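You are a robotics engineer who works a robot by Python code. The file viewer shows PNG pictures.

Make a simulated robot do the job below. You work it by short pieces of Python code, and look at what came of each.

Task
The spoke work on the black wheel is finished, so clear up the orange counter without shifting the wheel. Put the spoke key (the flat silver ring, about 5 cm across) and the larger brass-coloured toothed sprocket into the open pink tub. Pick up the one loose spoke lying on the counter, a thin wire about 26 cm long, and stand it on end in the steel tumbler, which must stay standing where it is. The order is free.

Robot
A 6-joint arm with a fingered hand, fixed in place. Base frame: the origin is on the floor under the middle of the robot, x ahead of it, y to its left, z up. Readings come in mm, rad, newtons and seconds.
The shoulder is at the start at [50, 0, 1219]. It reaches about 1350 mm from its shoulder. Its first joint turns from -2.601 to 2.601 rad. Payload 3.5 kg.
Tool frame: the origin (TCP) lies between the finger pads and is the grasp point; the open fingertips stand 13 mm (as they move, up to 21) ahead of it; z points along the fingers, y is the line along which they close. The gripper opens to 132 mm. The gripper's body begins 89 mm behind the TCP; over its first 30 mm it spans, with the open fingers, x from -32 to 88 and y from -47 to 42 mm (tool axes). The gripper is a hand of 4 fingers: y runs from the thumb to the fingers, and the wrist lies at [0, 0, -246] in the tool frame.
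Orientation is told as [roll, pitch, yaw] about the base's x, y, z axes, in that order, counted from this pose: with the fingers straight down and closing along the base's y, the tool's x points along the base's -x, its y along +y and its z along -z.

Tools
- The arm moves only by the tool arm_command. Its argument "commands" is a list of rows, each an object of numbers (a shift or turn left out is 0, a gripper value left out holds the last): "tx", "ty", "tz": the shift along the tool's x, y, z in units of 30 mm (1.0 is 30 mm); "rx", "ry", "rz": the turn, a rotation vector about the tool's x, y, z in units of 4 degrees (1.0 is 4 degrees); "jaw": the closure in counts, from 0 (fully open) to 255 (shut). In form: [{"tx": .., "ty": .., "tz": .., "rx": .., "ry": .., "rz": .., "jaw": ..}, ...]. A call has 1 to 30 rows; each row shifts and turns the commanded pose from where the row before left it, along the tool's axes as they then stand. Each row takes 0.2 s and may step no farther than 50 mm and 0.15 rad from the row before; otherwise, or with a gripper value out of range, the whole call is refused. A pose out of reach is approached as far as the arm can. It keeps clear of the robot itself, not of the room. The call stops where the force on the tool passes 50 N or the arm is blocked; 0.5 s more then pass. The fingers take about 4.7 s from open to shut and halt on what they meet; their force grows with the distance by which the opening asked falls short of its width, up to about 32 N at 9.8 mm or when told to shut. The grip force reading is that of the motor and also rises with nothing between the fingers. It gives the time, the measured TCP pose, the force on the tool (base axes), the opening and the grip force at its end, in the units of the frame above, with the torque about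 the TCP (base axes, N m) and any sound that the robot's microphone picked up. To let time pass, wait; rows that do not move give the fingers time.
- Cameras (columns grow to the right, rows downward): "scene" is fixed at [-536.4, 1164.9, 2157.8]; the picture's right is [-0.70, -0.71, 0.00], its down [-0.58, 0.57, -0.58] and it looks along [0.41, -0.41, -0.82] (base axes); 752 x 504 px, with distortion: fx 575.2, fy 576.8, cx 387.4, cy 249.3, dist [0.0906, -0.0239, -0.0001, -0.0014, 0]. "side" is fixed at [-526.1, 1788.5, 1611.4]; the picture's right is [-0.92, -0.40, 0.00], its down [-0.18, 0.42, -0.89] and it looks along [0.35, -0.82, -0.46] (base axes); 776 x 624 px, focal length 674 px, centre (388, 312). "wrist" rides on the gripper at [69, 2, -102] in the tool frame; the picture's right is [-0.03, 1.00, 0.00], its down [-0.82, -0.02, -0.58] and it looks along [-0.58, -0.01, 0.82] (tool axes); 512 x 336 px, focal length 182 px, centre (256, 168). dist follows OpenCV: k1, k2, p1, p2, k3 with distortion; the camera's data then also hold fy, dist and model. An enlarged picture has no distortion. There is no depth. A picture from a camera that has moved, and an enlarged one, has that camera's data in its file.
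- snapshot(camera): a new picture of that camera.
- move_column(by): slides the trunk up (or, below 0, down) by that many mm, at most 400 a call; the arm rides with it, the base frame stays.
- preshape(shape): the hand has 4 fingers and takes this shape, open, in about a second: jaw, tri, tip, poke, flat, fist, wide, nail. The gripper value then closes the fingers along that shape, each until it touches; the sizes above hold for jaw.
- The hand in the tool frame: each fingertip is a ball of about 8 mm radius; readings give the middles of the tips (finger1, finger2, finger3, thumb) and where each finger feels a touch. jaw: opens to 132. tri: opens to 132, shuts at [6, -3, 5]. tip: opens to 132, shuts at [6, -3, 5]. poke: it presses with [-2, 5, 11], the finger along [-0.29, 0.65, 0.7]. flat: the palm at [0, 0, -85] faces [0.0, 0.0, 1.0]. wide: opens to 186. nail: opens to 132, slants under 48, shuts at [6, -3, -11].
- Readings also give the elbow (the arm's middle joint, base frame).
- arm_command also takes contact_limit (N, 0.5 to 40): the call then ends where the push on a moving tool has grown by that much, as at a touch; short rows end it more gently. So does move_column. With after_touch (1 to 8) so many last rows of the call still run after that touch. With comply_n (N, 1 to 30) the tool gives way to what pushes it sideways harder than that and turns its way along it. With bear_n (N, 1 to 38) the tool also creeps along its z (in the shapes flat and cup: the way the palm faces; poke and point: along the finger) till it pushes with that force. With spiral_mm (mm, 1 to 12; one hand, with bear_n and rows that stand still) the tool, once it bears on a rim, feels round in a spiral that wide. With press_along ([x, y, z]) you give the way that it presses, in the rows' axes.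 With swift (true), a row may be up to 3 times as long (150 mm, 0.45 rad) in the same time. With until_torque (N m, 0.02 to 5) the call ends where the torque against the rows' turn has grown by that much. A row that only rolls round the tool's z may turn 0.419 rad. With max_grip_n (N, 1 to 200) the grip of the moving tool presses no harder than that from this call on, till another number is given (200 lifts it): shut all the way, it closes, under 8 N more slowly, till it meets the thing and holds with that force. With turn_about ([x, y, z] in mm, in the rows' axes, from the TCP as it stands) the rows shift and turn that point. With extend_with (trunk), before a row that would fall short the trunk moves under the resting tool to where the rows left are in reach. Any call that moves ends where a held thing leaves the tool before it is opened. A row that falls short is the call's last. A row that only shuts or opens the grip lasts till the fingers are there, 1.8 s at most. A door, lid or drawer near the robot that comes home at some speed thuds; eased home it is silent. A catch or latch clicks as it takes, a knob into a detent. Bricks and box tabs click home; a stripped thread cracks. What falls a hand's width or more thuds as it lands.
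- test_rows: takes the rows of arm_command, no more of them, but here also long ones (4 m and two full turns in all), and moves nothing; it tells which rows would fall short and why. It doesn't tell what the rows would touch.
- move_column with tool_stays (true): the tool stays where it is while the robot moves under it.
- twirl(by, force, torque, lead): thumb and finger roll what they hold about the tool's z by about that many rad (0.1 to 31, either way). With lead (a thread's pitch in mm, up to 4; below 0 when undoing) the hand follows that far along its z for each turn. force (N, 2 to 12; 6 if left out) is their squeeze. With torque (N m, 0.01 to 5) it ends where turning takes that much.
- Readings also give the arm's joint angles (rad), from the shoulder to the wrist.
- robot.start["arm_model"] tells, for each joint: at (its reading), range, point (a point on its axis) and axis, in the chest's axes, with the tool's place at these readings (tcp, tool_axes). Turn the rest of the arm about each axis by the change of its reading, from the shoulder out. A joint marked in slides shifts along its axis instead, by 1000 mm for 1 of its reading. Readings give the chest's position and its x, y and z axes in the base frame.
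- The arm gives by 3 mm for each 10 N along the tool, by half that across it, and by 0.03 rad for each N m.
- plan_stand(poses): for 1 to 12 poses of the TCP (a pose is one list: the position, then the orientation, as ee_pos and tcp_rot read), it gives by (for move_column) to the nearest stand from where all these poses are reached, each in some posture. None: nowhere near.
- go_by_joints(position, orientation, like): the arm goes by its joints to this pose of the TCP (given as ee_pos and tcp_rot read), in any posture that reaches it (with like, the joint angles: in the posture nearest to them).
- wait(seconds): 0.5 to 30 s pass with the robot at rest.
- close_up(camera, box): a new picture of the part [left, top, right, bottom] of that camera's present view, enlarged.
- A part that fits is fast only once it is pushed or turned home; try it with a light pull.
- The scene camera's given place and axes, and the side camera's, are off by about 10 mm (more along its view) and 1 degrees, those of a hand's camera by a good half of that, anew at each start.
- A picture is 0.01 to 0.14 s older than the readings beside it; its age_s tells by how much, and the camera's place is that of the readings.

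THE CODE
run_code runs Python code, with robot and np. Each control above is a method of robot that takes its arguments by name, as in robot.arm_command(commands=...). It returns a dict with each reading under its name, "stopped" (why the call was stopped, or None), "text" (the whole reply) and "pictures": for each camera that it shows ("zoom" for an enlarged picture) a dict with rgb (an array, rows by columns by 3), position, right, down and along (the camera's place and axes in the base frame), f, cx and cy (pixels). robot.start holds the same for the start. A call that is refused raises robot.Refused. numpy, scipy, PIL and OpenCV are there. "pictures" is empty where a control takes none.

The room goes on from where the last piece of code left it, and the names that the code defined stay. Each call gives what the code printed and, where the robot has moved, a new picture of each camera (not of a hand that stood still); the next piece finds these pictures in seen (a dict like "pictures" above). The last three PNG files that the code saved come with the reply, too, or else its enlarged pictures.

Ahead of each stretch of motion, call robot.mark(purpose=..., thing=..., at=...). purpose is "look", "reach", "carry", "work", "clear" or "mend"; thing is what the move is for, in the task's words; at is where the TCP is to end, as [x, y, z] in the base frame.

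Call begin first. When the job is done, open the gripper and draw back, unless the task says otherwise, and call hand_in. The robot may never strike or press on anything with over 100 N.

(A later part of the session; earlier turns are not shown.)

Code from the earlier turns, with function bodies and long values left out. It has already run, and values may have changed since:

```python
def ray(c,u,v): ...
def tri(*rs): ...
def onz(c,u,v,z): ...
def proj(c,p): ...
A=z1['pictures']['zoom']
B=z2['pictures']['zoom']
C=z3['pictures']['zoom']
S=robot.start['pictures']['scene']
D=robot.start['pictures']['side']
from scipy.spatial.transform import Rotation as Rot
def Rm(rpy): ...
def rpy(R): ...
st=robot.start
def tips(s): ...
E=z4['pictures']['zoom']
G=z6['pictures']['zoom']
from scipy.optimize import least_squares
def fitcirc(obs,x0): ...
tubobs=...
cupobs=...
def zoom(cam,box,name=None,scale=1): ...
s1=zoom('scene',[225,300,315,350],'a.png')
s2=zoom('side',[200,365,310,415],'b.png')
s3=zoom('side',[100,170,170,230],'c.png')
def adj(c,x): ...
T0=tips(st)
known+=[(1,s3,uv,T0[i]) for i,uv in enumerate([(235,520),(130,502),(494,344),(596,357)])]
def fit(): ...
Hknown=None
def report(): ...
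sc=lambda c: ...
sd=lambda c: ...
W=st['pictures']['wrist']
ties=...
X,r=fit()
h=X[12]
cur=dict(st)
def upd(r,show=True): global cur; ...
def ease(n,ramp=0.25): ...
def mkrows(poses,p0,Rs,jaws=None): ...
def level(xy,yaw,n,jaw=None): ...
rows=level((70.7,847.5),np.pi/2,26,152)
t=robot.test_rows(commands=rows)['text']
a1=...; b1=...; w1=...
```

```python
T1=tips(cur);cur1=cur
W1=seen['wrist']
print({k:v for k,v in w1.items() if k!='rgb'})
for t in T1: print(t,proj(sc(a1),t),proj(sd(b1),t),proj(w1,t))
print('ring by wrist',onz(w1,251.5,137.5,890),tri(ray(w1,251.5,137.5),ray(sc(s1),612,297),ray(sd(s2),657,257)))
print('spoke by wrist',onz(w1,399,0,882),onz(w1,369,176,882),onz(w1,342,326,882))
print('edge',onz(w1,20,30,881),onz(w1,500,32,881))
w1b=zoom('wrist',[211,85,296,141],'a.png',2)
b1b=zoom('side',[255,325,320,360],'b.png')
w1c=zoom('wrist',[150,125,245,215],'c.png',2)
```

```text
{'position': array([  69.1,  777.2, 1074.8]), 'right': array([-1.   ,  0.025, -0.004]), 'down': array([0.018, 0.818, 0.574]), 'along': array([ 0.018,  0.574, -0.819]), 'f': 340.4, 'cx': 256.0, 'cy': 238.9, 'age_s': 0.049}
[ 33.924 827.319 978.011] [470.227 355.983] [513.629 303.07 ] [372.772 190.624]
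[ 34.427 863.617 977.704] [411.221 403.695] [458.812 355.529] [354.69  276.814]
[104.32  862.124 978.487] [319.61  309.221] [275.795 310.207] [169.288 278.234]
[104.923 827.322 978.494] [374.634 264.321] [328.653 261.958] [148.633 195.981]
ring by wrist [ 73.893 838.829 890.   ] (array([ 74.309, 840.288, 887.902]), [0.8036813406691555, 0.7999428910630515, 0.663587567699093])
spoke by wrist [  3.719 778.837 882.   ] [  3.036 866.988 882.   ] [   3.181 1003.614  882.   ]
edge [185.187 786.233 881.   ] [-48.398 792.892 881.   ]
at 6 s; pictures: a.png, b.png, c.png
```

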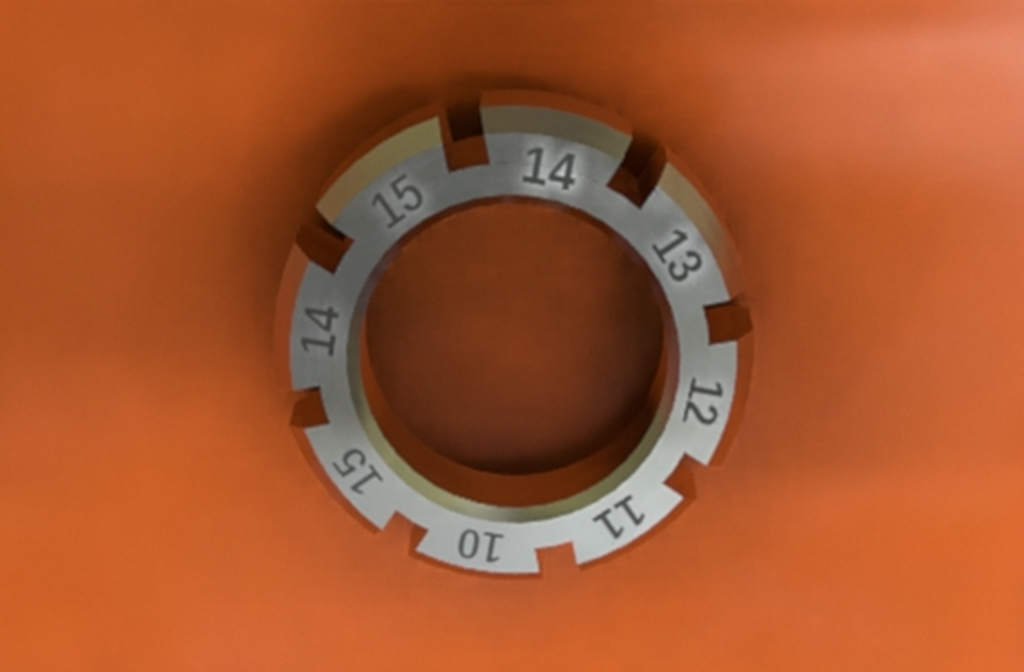

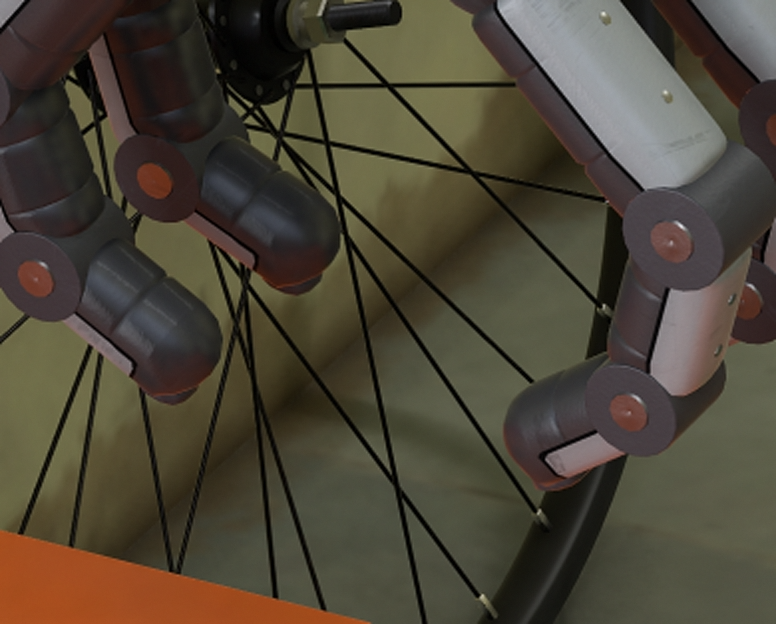

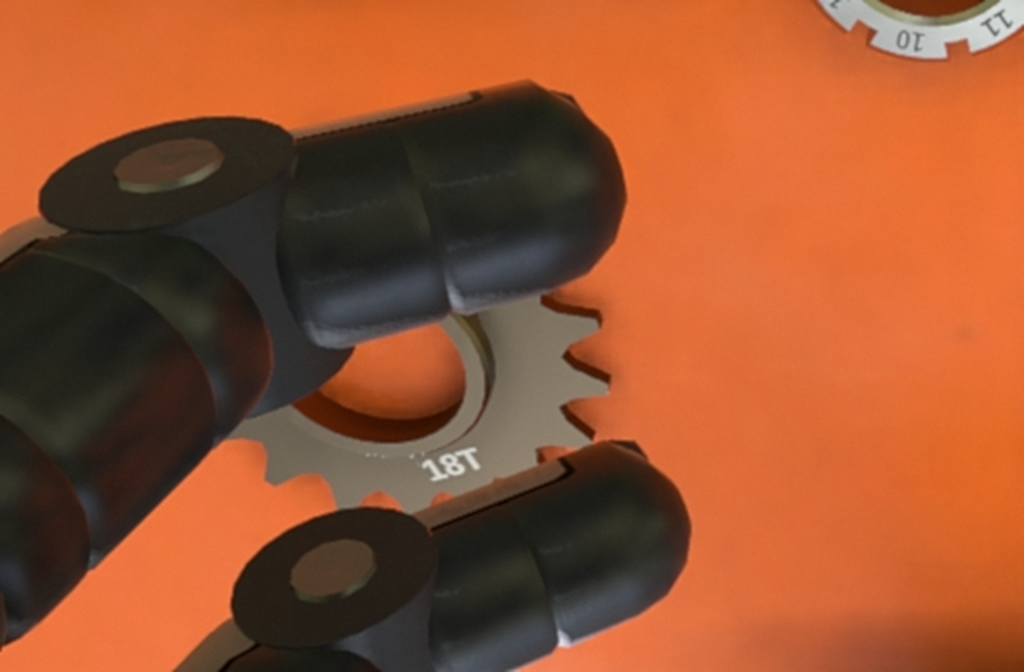

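```python
def wadj(c,s,x):
    R=Rm(s['tcp_rot']); return adj(c,np.r_[R@x[:3],R@x[3:]])
# observations: (cam index, picture, state, uv, point name or known xyz, sigma px)
obs=[(i,c,None,uv,p,2.0) for i,c,uv,p in known]
for t in ties:
    obs+=[(0,t[1],None,t[2],t[0],1.5),(1,t[3],None,t[4],t[0],1.5)]
hs={t[0]:t[5] for t in ties if t[5] is not None}
obs+=[(1,b1b,None,(176,352),T1[2],3),(1,b1b,None,(297,241),T1[3],3),(1,b1b,None,(547,437),T1[1],3),
(0,a1,None,(467,357),T1[0],2),(0,a1,None,(408,405),T1[1],2),(0,a1,None,(313,311),T1[2],2),
(2,w1c,cur1,(260,95),T1[3],3),(2,w1c,cur1,(304,263.5),T1[2],3),(2,w1,cur1,(376,203),T1[0],2),(2,w1,cur1,(357,289),T1[1],2),
(2,w1b,cur1,(256.5,179),'ring',3),(2,w1,cur1,(342,326),'elbow',1.5)]
def ba():
    global X,PT,H
    names=sorted({o[4] for o in obs if isinstance(o[4],str)})
    P0=[tri(*[ray(o[1],*o[3]) for o in obs if isinstance(o[4],str) and o[4]==n])[0] for n in names]
    def res(x):
        P=dict(zip(names,x[19:].reshape(-1,3)));r=[]
        for i,k in enumerate((1,1,0.55)): q=x[6*i:6*i+6]; r+=list(q[:3]/8/k)+list(q[3:]/0.012/k)
        for i,c,s,uv,p,sg in obs:
            cc=adj(c,x[6*i:6*i+6]) if i<2 else wadj(c,s,x[12:18])
            r+=list((proj(cc,P[p] if isinstance(p,str) else p)-uv)/sg)
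        for n,v in hs.items(): r.append((P[n][2]-x[18]-v)/1.0)
        if Hknown is not None: r.append((x[18]-Hknown)/0.7)
        return np.array(r)
    s=least_squares(res,np.r_[np.zeros(18),881,np.ravel(P0)],x_scale='jac',loss='soft_l1')
    X=s.x;PT=dict(zip(names,X[19:].reshape(-1,3)));H=X[18]
    print(X[:19]);print(np.round(s.fun,1))
    for n in('ring','tip','elbow'):print(n,PT[n])
    print('tub',fitcirc([(sc(C),tubobs[0][1]),(sd(E),tubobs[1][1])],[430,920,950,100]))
    print('cup',fitcirc([(sc(A),cupobs[0][1]),(sd(B),cupobs[1][1])],[50,1050,985,40]))
    print('sprocket',onz(sc(s1),200,257,H+3),onz(sc(s1),198,247,H+7))
wr=lambda c,s:wadj(c,s,X[12:18])
ba()
```

```text
[  2.832  -8.531  -5.453  -0.007   0.005  -0.007  -3.921  -3.778   7.241
   0.007  -0.003  -0.008   2.344  -0.599   3.878   0.001  -0.003  -0.002
 880.049]
[ 0.4 -1.1 -0.7 -0.5  0.4 -0.6 -0.5 -0.5  0.9  0.5 -0.3 -0.7  0.5 -0.1
  0.9  0.1 -0.5 -0.2 -0.1 -0.4  0.4  0.4  0.4 -0.2 -1.6  0.7 -0.7 -1.9
  1.  -0.3  0.8  0.1 -1.3  2.5 -0.1  0.   0.1 -0.1 -0.6 -0.3  0.4  0.
  0.2 -1.6  0.4  0.8  0.2  0.1 -0.1 -0.  -0.4 -0.2  0.3  0.1  0.  -0.2
  0.   0.3 -0.  -0.   0.   0.   0.6  0.4 -0.4 -0.1  0.1  0.  -0.1 -0.
  0.1  0.1 -0.1 -0.   0.3  0.2 -0.2 -0.1 -0.5 -3.2 -3.6 -0.1  4.1  0.4
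 -0.5  0.9 -0.6  0.8  1.2  0.4 -0.   0.7 -0.8 -1.1  0.4 -0.4  0.3 -0.7
 -0.   0.8  0.1  0.  -0.1 -0.2  0.3]
ring [ 74.597 838.246 887.637]
tip [  3.611 741.862 880.987]
elbow [  4.355 998.836 881.356]
tub (array([428.18 , 910.279, 945.657, 103.693]), np.float64(1.7725466464941633))
cup (array([  53.022, 1031.146,  977.412,   38.544]), np.float64(0.8096965459360348))
sprocket [171.022 914.375 883.049] [171.835 913.553 887.049]
at 6 s; pictures: none, as the robot has not moved
```

```python
def line(p1,yaw,n,jaw=None):
    p0=np.array(cur['ee_pos'],float);R_0=Rm(cur['tcp_rot']);R_1=Rm([0,0,yaw]) if np.ndim(yaw)==0 else yaw
    w=Rot.from_matrix(R_0.T@R_1).as_rotvec();p1=np.array(p1,float)
    poses=[(p0+(p1-p0)*s,R_0@Rot.from_rotvec(w*s).as_matrix()) for s in ease(n)]
    return mkrows(poses,p0,R_0,jaw)
robot.mark(purpose='reach',thing='spoke key',at=[74.6,838.4,881])
upd(robot.arm_command(commands=line([74.6,838.4,956],np.pi/2,3,175)))
```

```text
t: 7.1
ee_pos: [70.3, 845.1, 971.6]
tcp_rot: [-0.003, 0.003, 1.568]
force: [0.1, -0.5, -0.2]
ft_torque: [0.01, -0.04, -0.03]
grip_width: 46.5
gripper_force: 2.3
shape: nail
fingertips: [[17.4, 29.2, -11.4], [-18.4, 29.1, -10.9], [-17.8, -29.9, -9.7], [17.9, -30.0, -10.1]]
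joint angles: [-1.546, 0.0, 0.162, 0.204, -0.002, -1.573, -1.593]
elbow: [70.9, 744.2, 1221.0]
out of reach, approached as far as the arm can: row 1 (row 1: the arm can't take that pose from this posture; short by 5.0 mm and 0.0 rad)
joints allow a turn about the tool's z of: [4.538, -1.396]
trunk travel left (down, up): [-884.0, 86.0]
chest position: [-0.3, 0.5, 1218.7]
chest axes: [[1.0, 0.0, 0.0], [0.0, 1.0, 0.0], [0.0, 0.0, 1.0]]
at 7 s; pictures: scene, wrist, side
```

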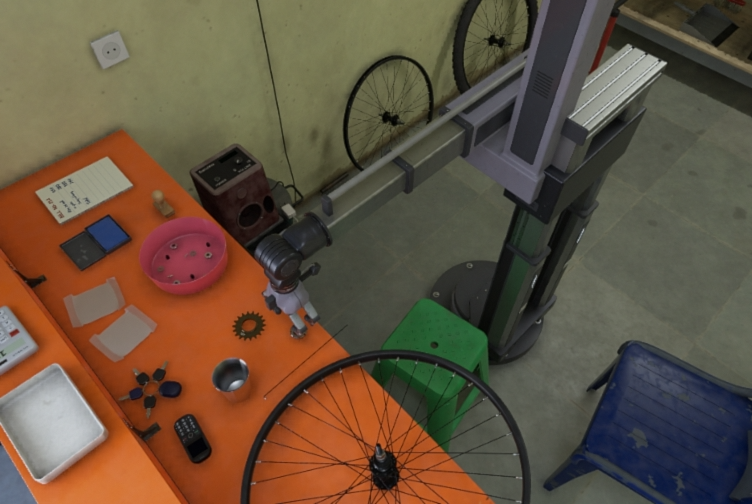

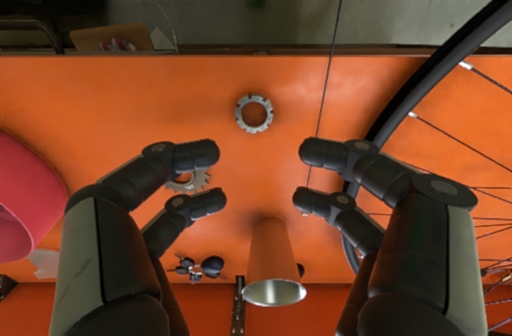

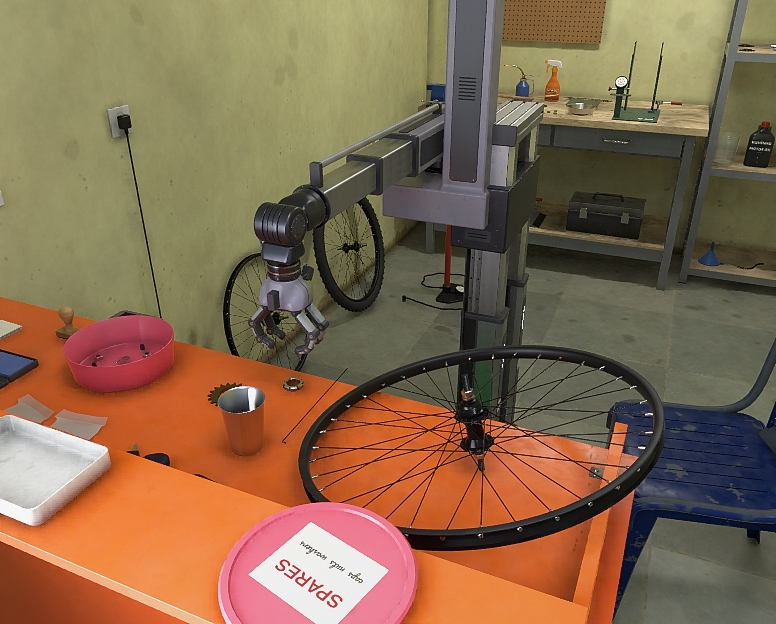

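```python
upd(robot.arm_command(commands=line([74.6,838.4,cur['ee_pos'][2]],np.pi/2,2,173)))
if np.linalg.norm(np.array(cur['ee_pos'][:2])-[74.6,838.4])<6:
    upd(robot.move_column(by=893-cur['ee_pos'][2]))
cur2=cur
w2=zoom('wrist',[186,115,326,225],'a.png',2)
b2=zoom('side',[245,335,345,410],'b.png')
print(proj(wr(w2,cur),PT['ring'])*2)
```

```text
t: 8.0
ee_pos: [76.0, 838.5, 971.5]
tcp_rot: [0.004, -0.004, 1.578]
force: [-0.7, 0.2, 0.2]
ft_torque: [0.02, 0.02, 0.02]
grip_width: 39.5
gripper_force: 0.1
shape: nail
fingertips: [[17.4, 29.2, -11.4], [-18.4, 29.1, -10.9], [-17.9, -29.7, -10.4], [17.6, -28.0, -10.1]]
joint angles: [-1.539, 0.0, 0.157, 0.199, 0.005, -1.566, -1.609]
elbow: [74.7, 735.6, 1217.2]
joints allow a turn about the tool's z of: [4.538, -1.396]
trunk travel left (down, up): [-884.0, 86.0]
chest position: [-0.3, 0.6, 1218.7]
chest axes: [[1.0, 0.0, 0.0], [0.0, 1.0, 0.0], [0.0, 0.0, 1.0]]
t: 9.4
ee_pos: [74.3, 837.9, 894.0]
tcp_rot: [0.004, -0.004, 1.578]
force: [-0.2, -0.1, 0.8]
ft_torque: [-0.03, 0.02, -0.01]
grip_width: 39.5
gripper_force: 0.2
shape: nail
fingertips: [[17.4, 29.2, -11.4], [-18.4, 29.1, -10.9], [-17.9, -29.7, -10.4], [17.6, -28.0, -10.1]]
joint angles: [-1.539, 0.0, 0.157, 0.201, 0.003, -1.566, -1.609]
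elbow: [72.4, 739.1, 1139.0]
trunk travel left (down, up): [-805.0, 165.0]
chest position: [0.9, 0.7, 1141.0]
chest axes: [[1.0, 0.0, 0.0], [0.0, 1.0, 0.0001], [0.0, -0.0001, 1.0]]
[536.725 311.477]
at 9 s; pictures: scene, wrist, side, a.png, b.png
```

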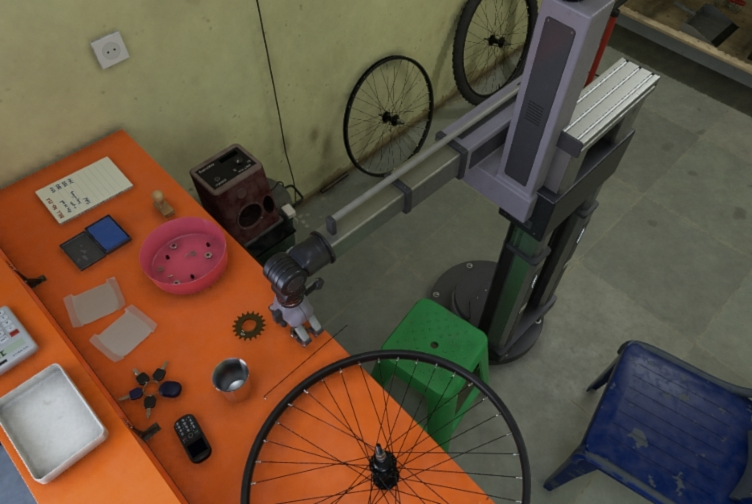

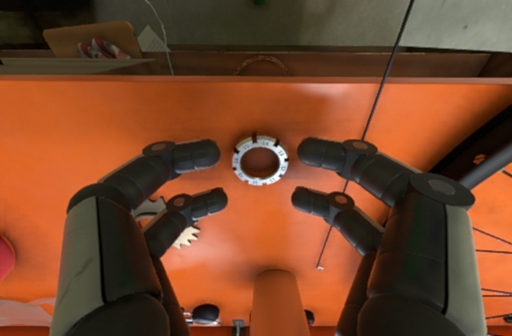

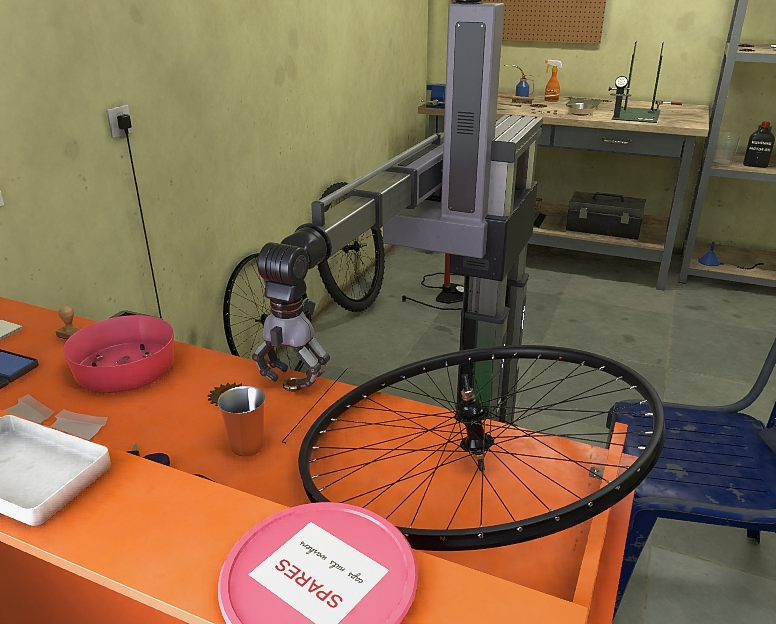

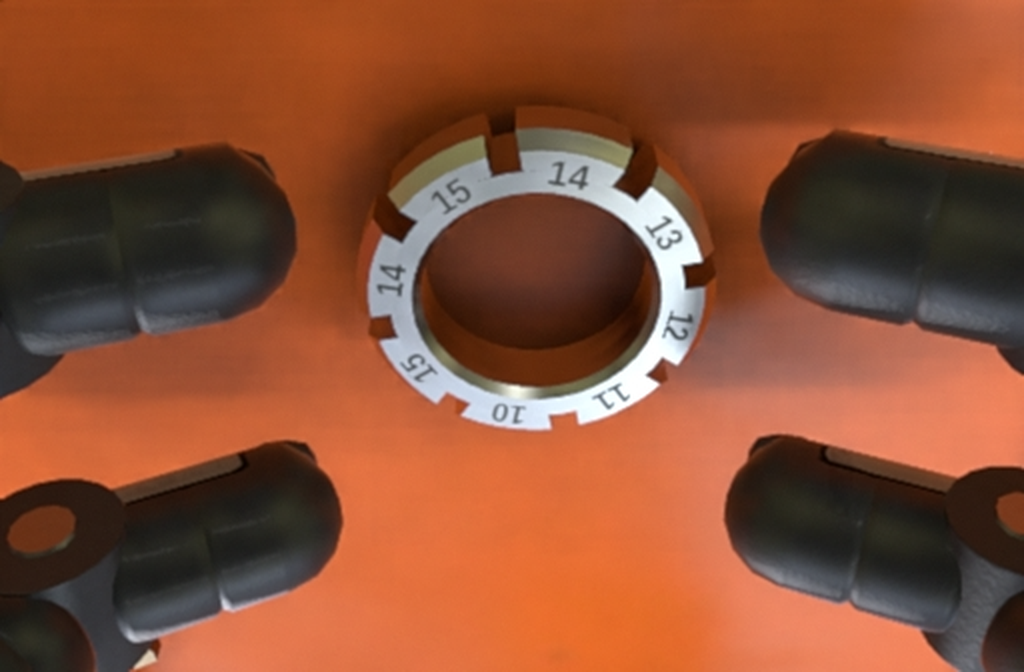

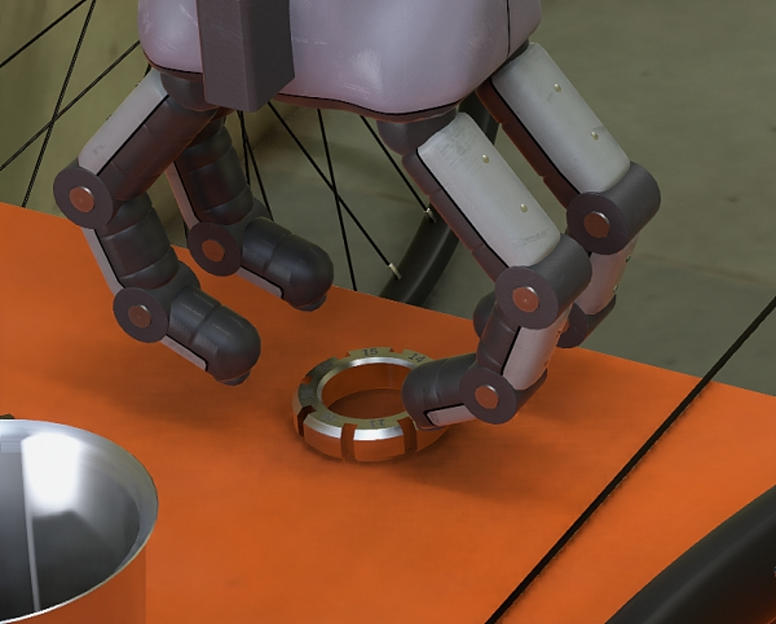

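```python
T2=tips(cur)
for t in T2: print(t,proj(wr(w2,cur),t)*2,proj(sd(b2),t))
h2=lambda u,v:(u/2,v/2)
obs+=[(2,w2,cur2,h2(853,222),T2[0],2),(2,w2,cur2,h2(801,511),T2[1],2),(2,w2,cur2,h2(267,517),T2[2],2),(2,w2,cur2,h2(205,233),T2[3],2),
(1,b2,None,(230,348),T2[2],2),(1,b2,None,(304,274),T2[3],2),
(2,w2,cur2,h2(569,177),'r14',2),(2,w1b,cur1,h2(550,169),'r14',2),(1,b2,None,(417,357),'r14',2),
(2,w2,cur2,h2(509,414),'r10',2),(2,w1b,cur1,h2(480,546),'r10',2),
(2,w2,cur2,h2(451,196),'r15',2),(2,w1b,cur1,h2(398,203),'r15',2),(1,b2,None,(371,352),'r15',2),
(2,w2,cur2,h2(677,326),'r12',2),(2,w1b,cur1,h2(704,403),'r12',2)]
ba()
for n in('r14','r10','r15','r12'):print(n,PT[n])
print((PT['r14']+PT['r10'])/2)
```

```text
[ 45.272 820.245 905.447] [864.49  256.428] [506.865 317.098]
[ 45.112 856.046 905.09 ] [810.26  531.808] [437.314 391.487]
[103.912 855.973 904.353] [274.946 534.389] [231.337 344.107]
[102.467 820.463 903.917] [237.011 259.817] [309.398 276.382]
[  2.739  -8.078  -3.912  -0.007   0.006  -0.007  -4.768  -3.332   8.126
   0.007  -0.003  -0.008  -0.113   0.375   1.613   0.001   0.008   0.002
 880.191]
[ 0.3 -1.  -0.5 -0.5  0.5 -0.6 -0.6 -0.4  1.   0.6 -0.3 -0.7 -0.   0.1
  0.4  0.1  1.2  0.3 -0.  -0.4  0.4  0.3  0.4 -0.2 -1.6  0.7 -0.7 -1.9
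  1.  -0.3  0.7  0.1 -1.4  2.5 -0.   0.   0.  -0.1 -0.5 -0.3  0.2  0.
 -0.  -0.9  0.4  0.5  0.2  0.1 -0.1 -0.1 -0.4 -0.2  0.3  0.1  0.1 -0.2
 -0.   0.3  0.   0.  -0.  -0.   0.6  0.4 -0.5 -0.1  0.1  0.1 -0.1 -0.
  0.2  0.1 -0.2 -0.1  0.2  0.1 -0.2 -0.1 -1.1 -3.1 -4.3 -0.   3.3  0.5
 -0.6  0.7 -0.6  0.5  1.2  0.1 -1.4 -3.4 -1.9 -4.4 -1.2 -3.8 -0.7 -3.4
  0.   0.5  0.3  0.   0.1  2.5  0.6  0.5  0.5  0.   6.1  1.2  0.  -2.
  2.   1.2  0.1  0.2 -0.2 -0.1  0.2  0.1 -0.1  0.   0.1 -0.   0.2  0.6
  0.  -0.6 -0.3  0.1  0.2 -0.1 -0.2  0.  -0.1 -0.2  0.3]
ring [ 73.801 838.801 888.244]
tip [  3.111 741.935 881.136]
elbow [  3.915 999.024 881.475]
tub (array([427.874, 910.551, 945.847, 103.724]), np.float64(1.731173288394416))
cup (array([  52.521, 1031.467,  977.737,   38.558]), np.float64(0.7857947070265965))
sprocket [170.659 914.633 883.191] [171.477 913.81  887.191]
r14 [ 70.304 822.891 888.807]
r10 [ 77.373 855.941 887.354]
r15 [ 82.75  825.167 888.579]
r12 [ 57.403 843.333 887.073]
[ 73.838 839.416 888.081]
at 9 s; pictures: none, as the robot has not moved
```

```python
upd(robot.move_column(by=-18,contact_limit=2.5))
w3=zoom('wrist',[186,125,326,235],'a.png',2)
b3=zoom('side',[245,335,345,410],'b.png')
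```

```text
t: 11.4
ee_pos: [76.0, 838.2, 878.0]
tcp_rot: [0.004, -0.004, 1.578]
force: [0.3, 0.6, 2.8]
ft_torque: [-0.02, 0.0, -0.01]
grip_width: 39.8
gripper_force: 0.1
shape: nail
fingertips: [[17.4, 29.2, -11.4], [-18.4, 29.1, -10.9], [-18.0, -28.9, -11.3], [17.6, -28.0, -10.1]]
touch: [[20.5, 25.7, -2.1], [-15.1, 25.1, -2.0], [-15.7, -24.8, -1.5], -]
joint angles: [-1.539, 0.0, 0.157, 0.199, 0.003, -1.566, -1.609]
elbow: [73.9, 739.3, 1126.3]
trunk travel left (down, up): [-788.0, 182.0]
chest position: [1.1, -0.7, 1123.5]
chest axes: [[1.0, 0.0, 0.0], [0.0, 1.0, 0.0002], [0.0, -0.0002, 1.0]]
stopped: the force on the tool changed by as much as was asked; the commanded pose is now the measured one
at 11 s; pictures: scene, wrist, side, a.png, b.png
```

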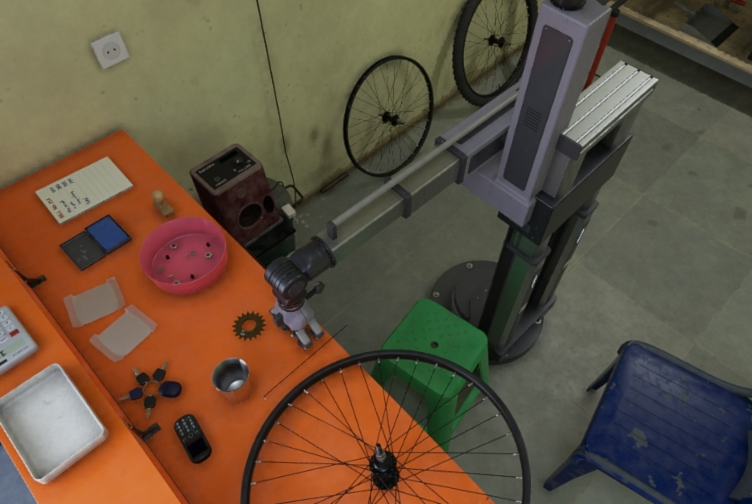

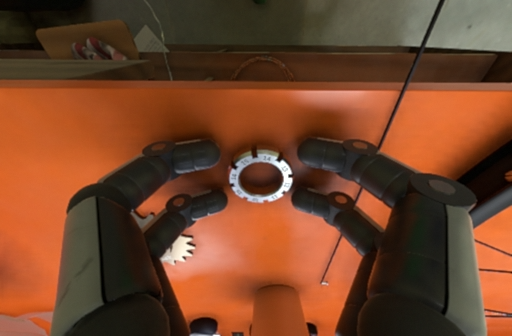

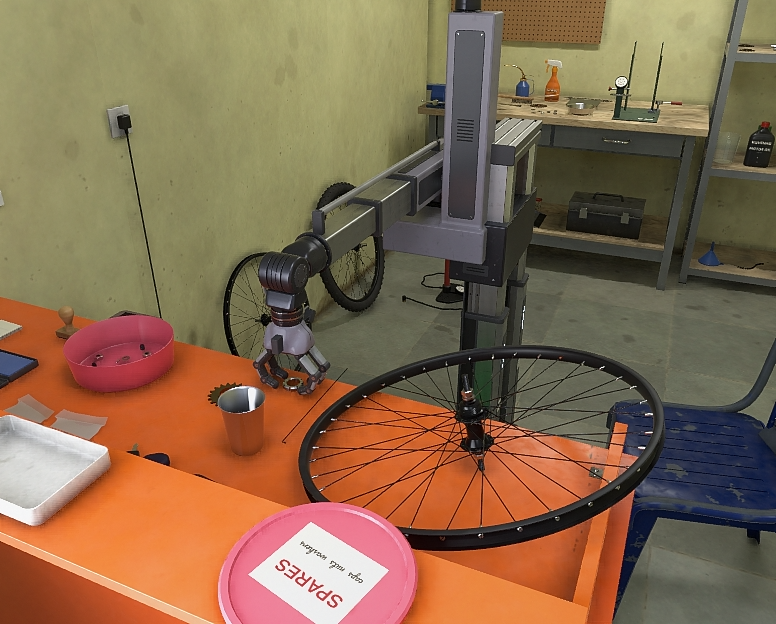

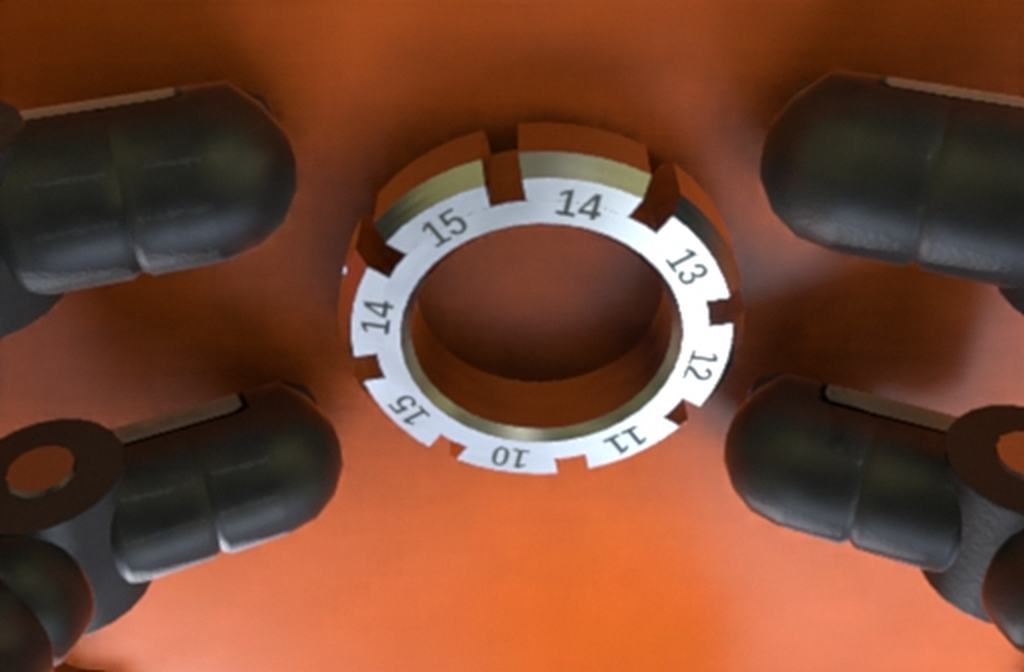

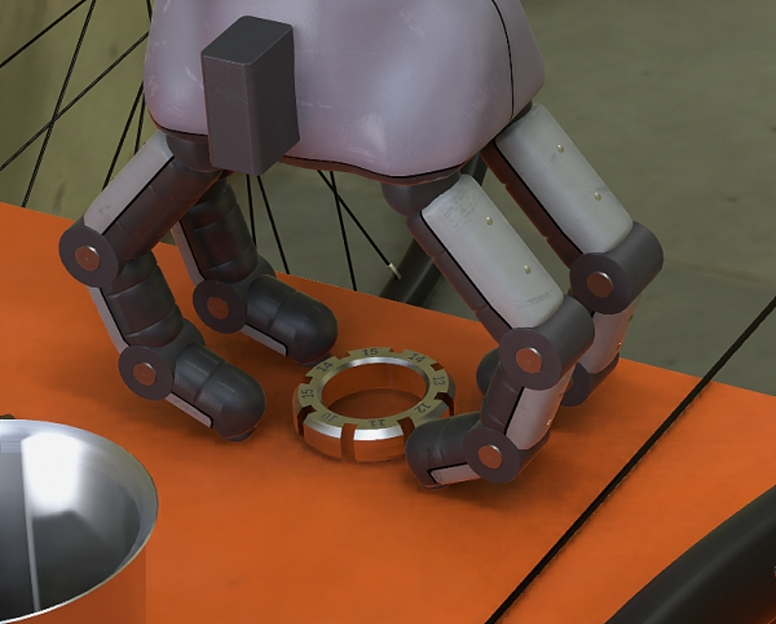

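```python
upd(robot.arm_command(commands=[{'jaw':255}],max_grip_n=8))
w3=zoom('wrist',[186,125,326,235],'a.png',2)
b3=zoom('side',[245,335,345,410],'b.png')
```

```text
t: 12.9
ee_pos: [76.0, 838.2, 877.8]
tcp_rot: [0.004, -0.004, 1.578]
force: [-0.2, -0.2, -0.4]
mean force: [-0.15, 0.22, 1.44]
ft_torque: [0.0, -0.04, 0.02]
grip_width: 23.9
gripper_force: 6.6
shape: nail
fingertips: [[18.0, 18.3, -10.5], [-17.4, 19.3, -10.5], [-16.9, -19.2, -11.4], [16.9, -20.7, -10.5]]
touch: [[13.5, 13.5, -4.6], [-14.1, 13.5, -5.1], [-13.6, -16.3, -4.9], [14.6, -15.9, -5.9]]
joint angles: [-1.539, 0.0, 0.157, 0.199, 0.003, -1.566, -1.609]
elbow: [73.9, 739.3, 1126.3]
joints allow a turn about the tool's z of: [4.538, -1.396]
trunk travel left (down, up): [-788.0, 182.0]
chest position: [1.1, -0.5, 1123.4]
chest axes: [[1.0, 0.0, 0.0], [0.0, 1.0, 0.0], [0.0, 0.0, 1.0]]
at 13 s; pictures: scene, wrist, side, a.png, b.png
```

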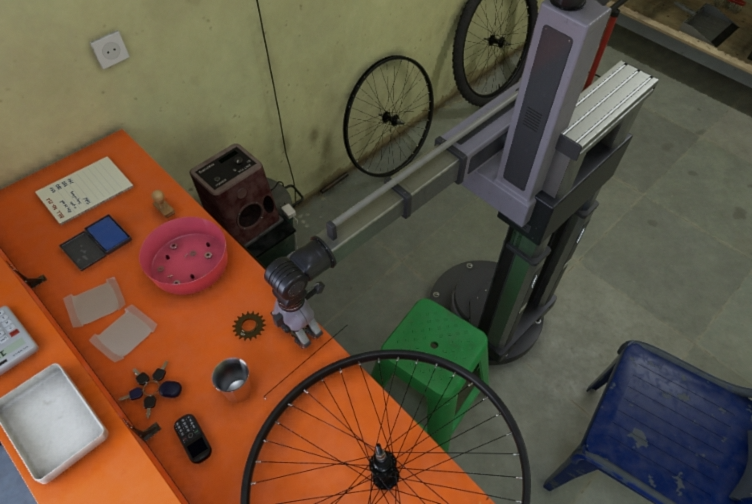

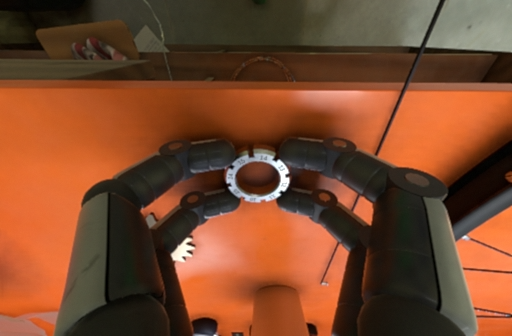

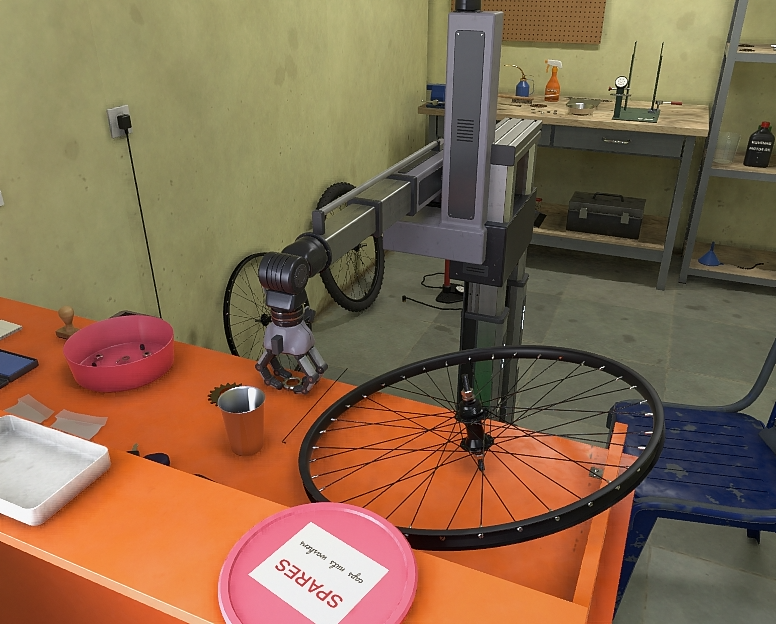

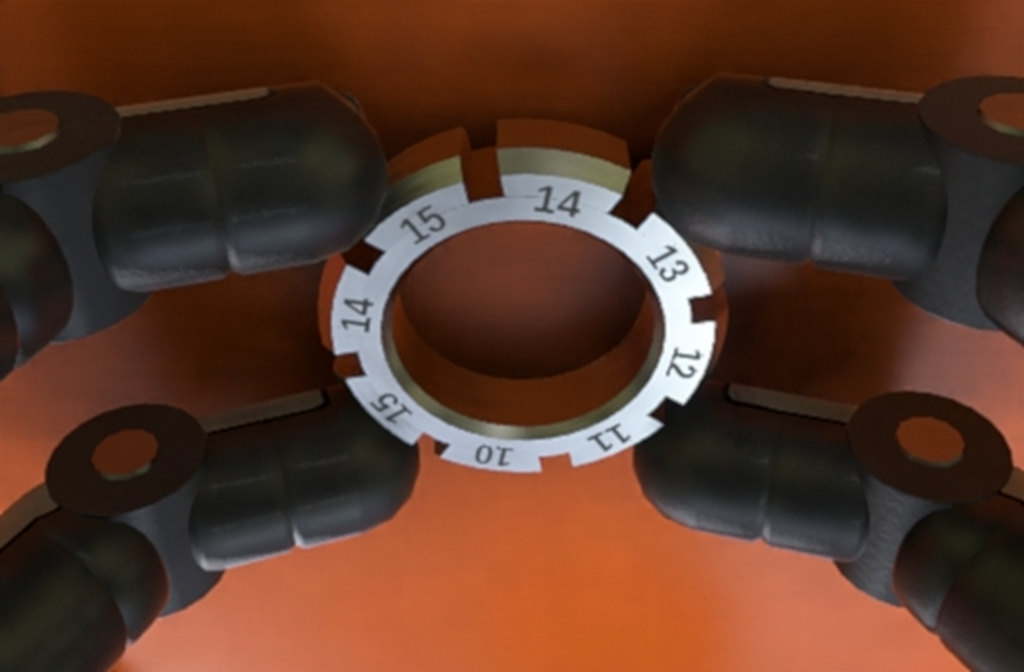

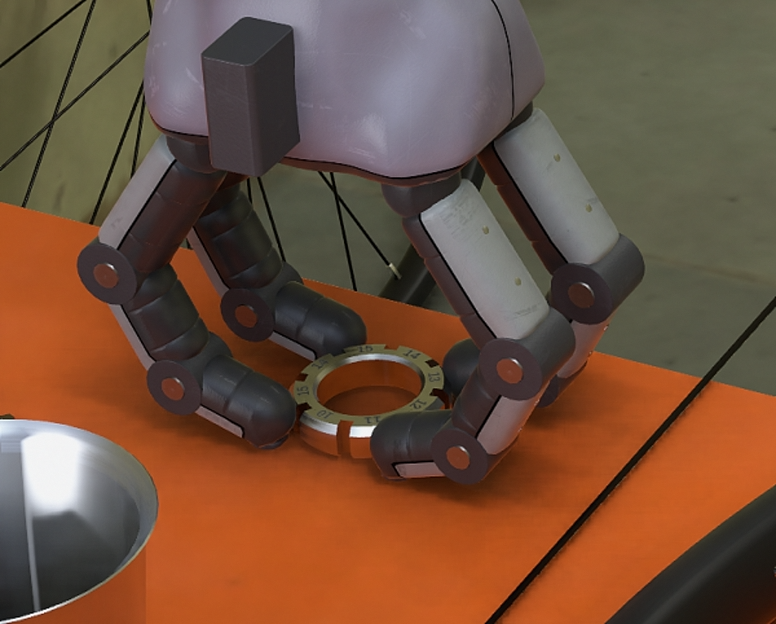

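```python
items={'nut1':(299,212),'cap1':(273,264),'washer1':(241,314),'nip1':(284,348),'nut3':(311,379),'cap2':(384,352),'washer3':(444,349),'nut2':(454,254),'cap3':(454,207),'washer2':(385,242),'nip2':(354,254)}
IT={k:onz(sc(C),*v,886) for k,v in items.items()}
for k,v in IT.items(): print(k,v)
robot.mark(purpose='carry',thing='spoke key',at=[440,925,882])
upd(robot.move_column(by=92))
cur4=cur
w4=zoom('wrist',[0,100,130,290],'a.png',2)
b4=zoom('side',[235,300,345,400],'b.png')
```

```text
nut1 [500.425 910.502 886.   ]
cap1 [479.428 941.721 886.   ]
washer1 [462.574 973.755 886.   ]
nip1 [425.705 969.234 886.   ]
nut3 [397.437 970.01  886.   ]
cap2 [383.806 930.854 886.   ]
washer3 [361.699 905.751 886.   ]
nut2 [411.935 863.756 886.   ]
cap3 [439.768 844.243 886.   ]
washer2 [447.1   887.161 886.   ]
nip2 [452.564 904.694 886.   ]
t: 14.3
ee_pos: [76.5, 839.3, 969.6]
tcp_rot: [0.004, -0.004, 1.578]
force: [-0.2, 0.3, -1.2]
ft_torque: [0.0, -0.02, -0.03]
grip_width: 23.5
gripper_force: 7.4
shape: nail
fingertips: [[18.0, 18.3, -10.5], [-17.4, 19.3, -10.5], [-18.3, -20.7, -10.2], [18.9, -21.5, -11.0]]
touch: [[13.7, 14.2, -3.6], [-14.2, 13.7, -5.3], [-14.1, -16.0, -5.2], [14.5, -15.1, -4.7]]
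joint angles: [-1.539, 0.0, 0.159, 0.201, 0.003, -1.566, -1.609]
elbow: [73.7, 738.5, 1215.5]
trunk travel left (down, up): [-880.0, 90.0]
chest position: [1.1, -1.3, 1215.1]
chest axes: [[1.0, 0.0, 0.0], [0.0, 1.0, 0.0003], [0.0, -0.0003, 1.0]]
at 14 s; pictures: scene, wrist, side, a.png, b.png
```

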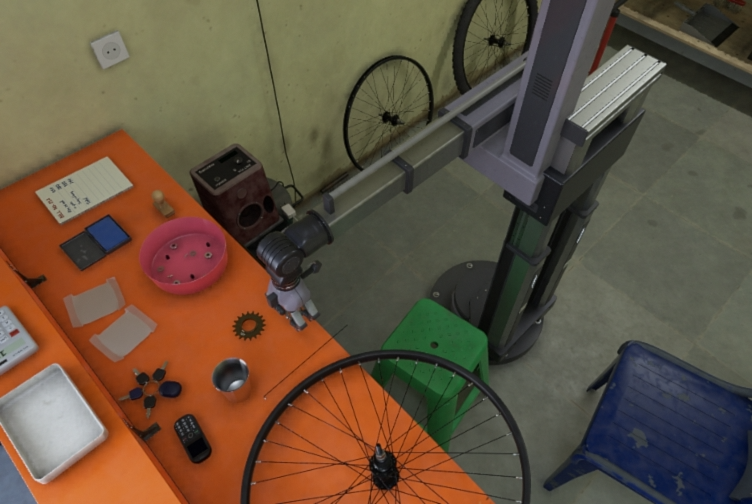

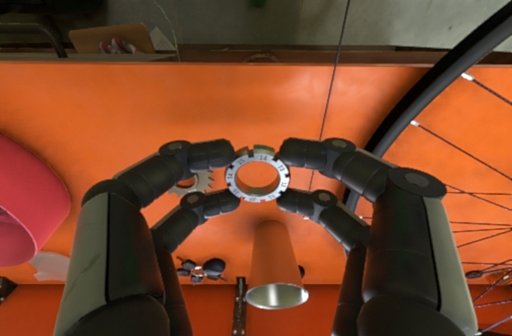

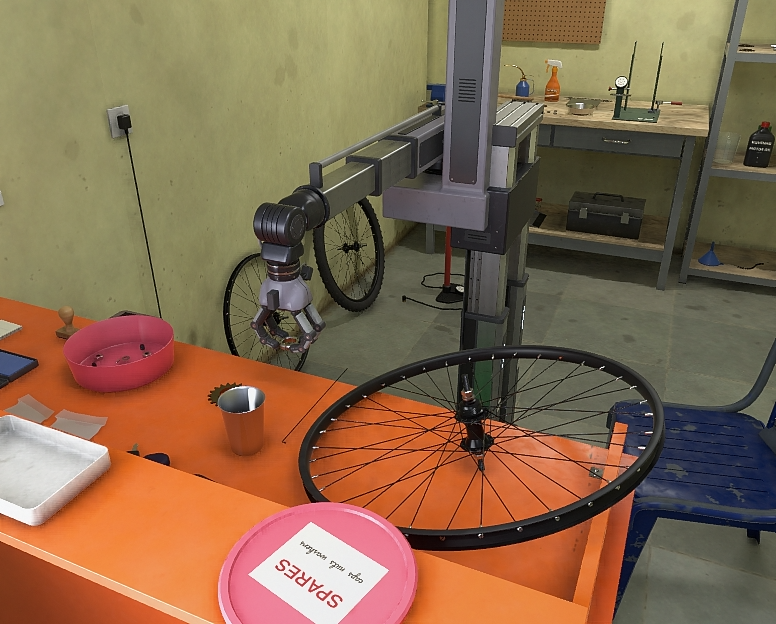

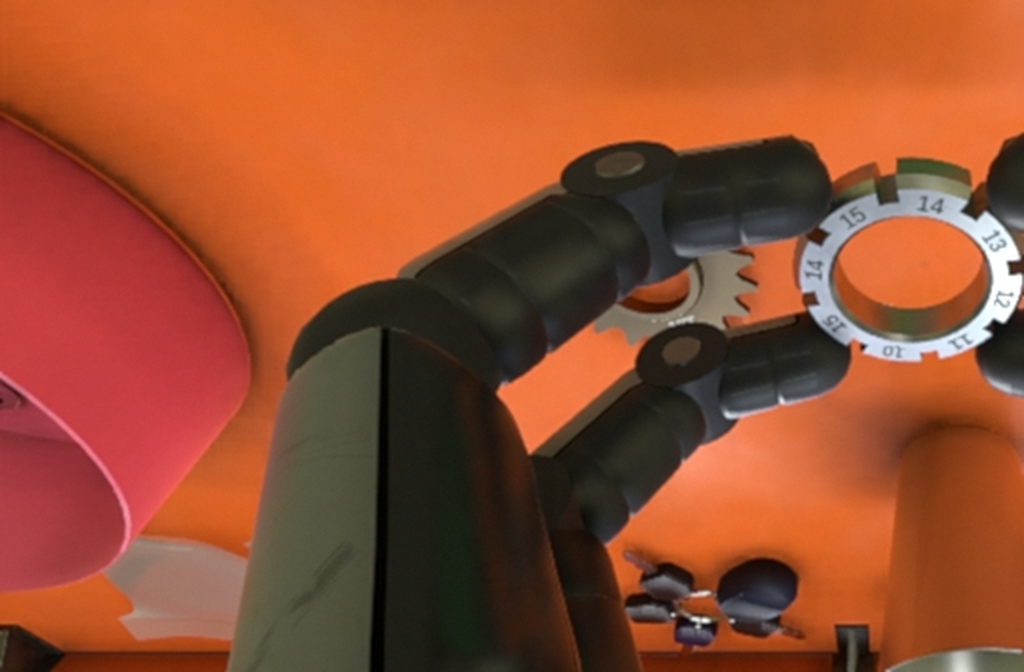

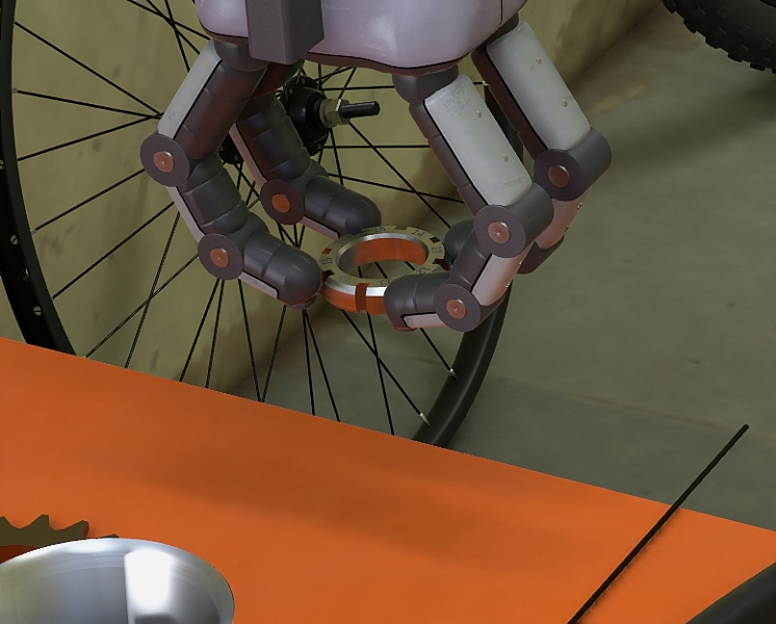

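```python
def ontool(c,uv,s,x):
    o,d=ray(c,*uv);R=Rm(s['tcp_rot']);o=R.T@(o-np.array(s['ee_pos']));d=R.T@d
    return o+d*(x-o[0])/d[0]
for uv in[(163,160),(498,230),(219,256),(456,309)]:print(ontool(sd(b4),uv,cur4,-28))
for uv in[(83,195),(526,299),(140,315),(487,397)]:print(ontool(sd(b2),uv,cur2,-28))
TUB=np.array([428,910.5])
p=TUB+[-28,-14]
robot.mark(purpose='carry',thing='spoke key',at=[p[0],p[1],882])
rows=line([p[0],p[1],cur['ee_pos'][2]],np.radians(26),14)
t=robot.test_rows(commands=rows)['text'];print(t)
if t.startswith('every'): upd(robot.arm_command(commands=rows))
cur5=cur
w5=zoom('wrist',[110,20,400,240],'a.png',2)
b5=zoom('side',[50,270,200,400],'b.png')
```

```text
[-28.    -54.115 -47.935]
[-28.     59.098 -47.468]
[-28.    -37.861 -18.385]
[-28.     43.009 -17.498]
[-28.    -61.377 -52.385]
[-28.     62.012 -50.953]
[-28.    -48.45  -20.468]
[-28.     49.284 -19.99 ]
every row is in reach
fingertips at the last pose, as now bent (base frame): [[375.0, 905.0, 980.0], [407.0, 921.0, 980.0], [425.0, 885.0, 979.0], [392.0, 869.0, 980.0]]
t: 17.5
ee_pos: [399.6, 895.9, 969.5]
tcp_rot: [0.003, 0.0, 0.452]
force: [0.3, 0.4, -0.4]
ft_torque: [-0.01, 0.0, 0.01]
grip_width: 23.3
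gripper_force: 8.2
shape: nail
fingertips: [[18.0, 18.3, -10.5], [-17.4, 19.3, -10.5], [-17.5, -20.0, -11.3], [18.9, -21.5, -11.0]]
touch: [[14.0, 13.7, -3.9], [-13.0, 14.1, -5.3], [-14.3, -16.1, -3.5], [14.1, -16.4, -5.6]]
joint angles: [-1.199, 0.0, 0.222, 0.26, 0.0, -1.571, -0.827]
elbow: [361.5, 802.1, 1216.7]
joints allow a turn about the tool's z of: [3.84, -2.094]
trunk travel left (down, up): [-880.0, 90.0]
chest position: [0.1, 0.6, 1214.9]
chest axes: [[1.0, 0.0, -0.0001], [0.0, 1.0, 0.0], [0.0001, 0.0, 1.0]]
at 18 s; pictures: scene, wrist, side, a.png, b.png
```

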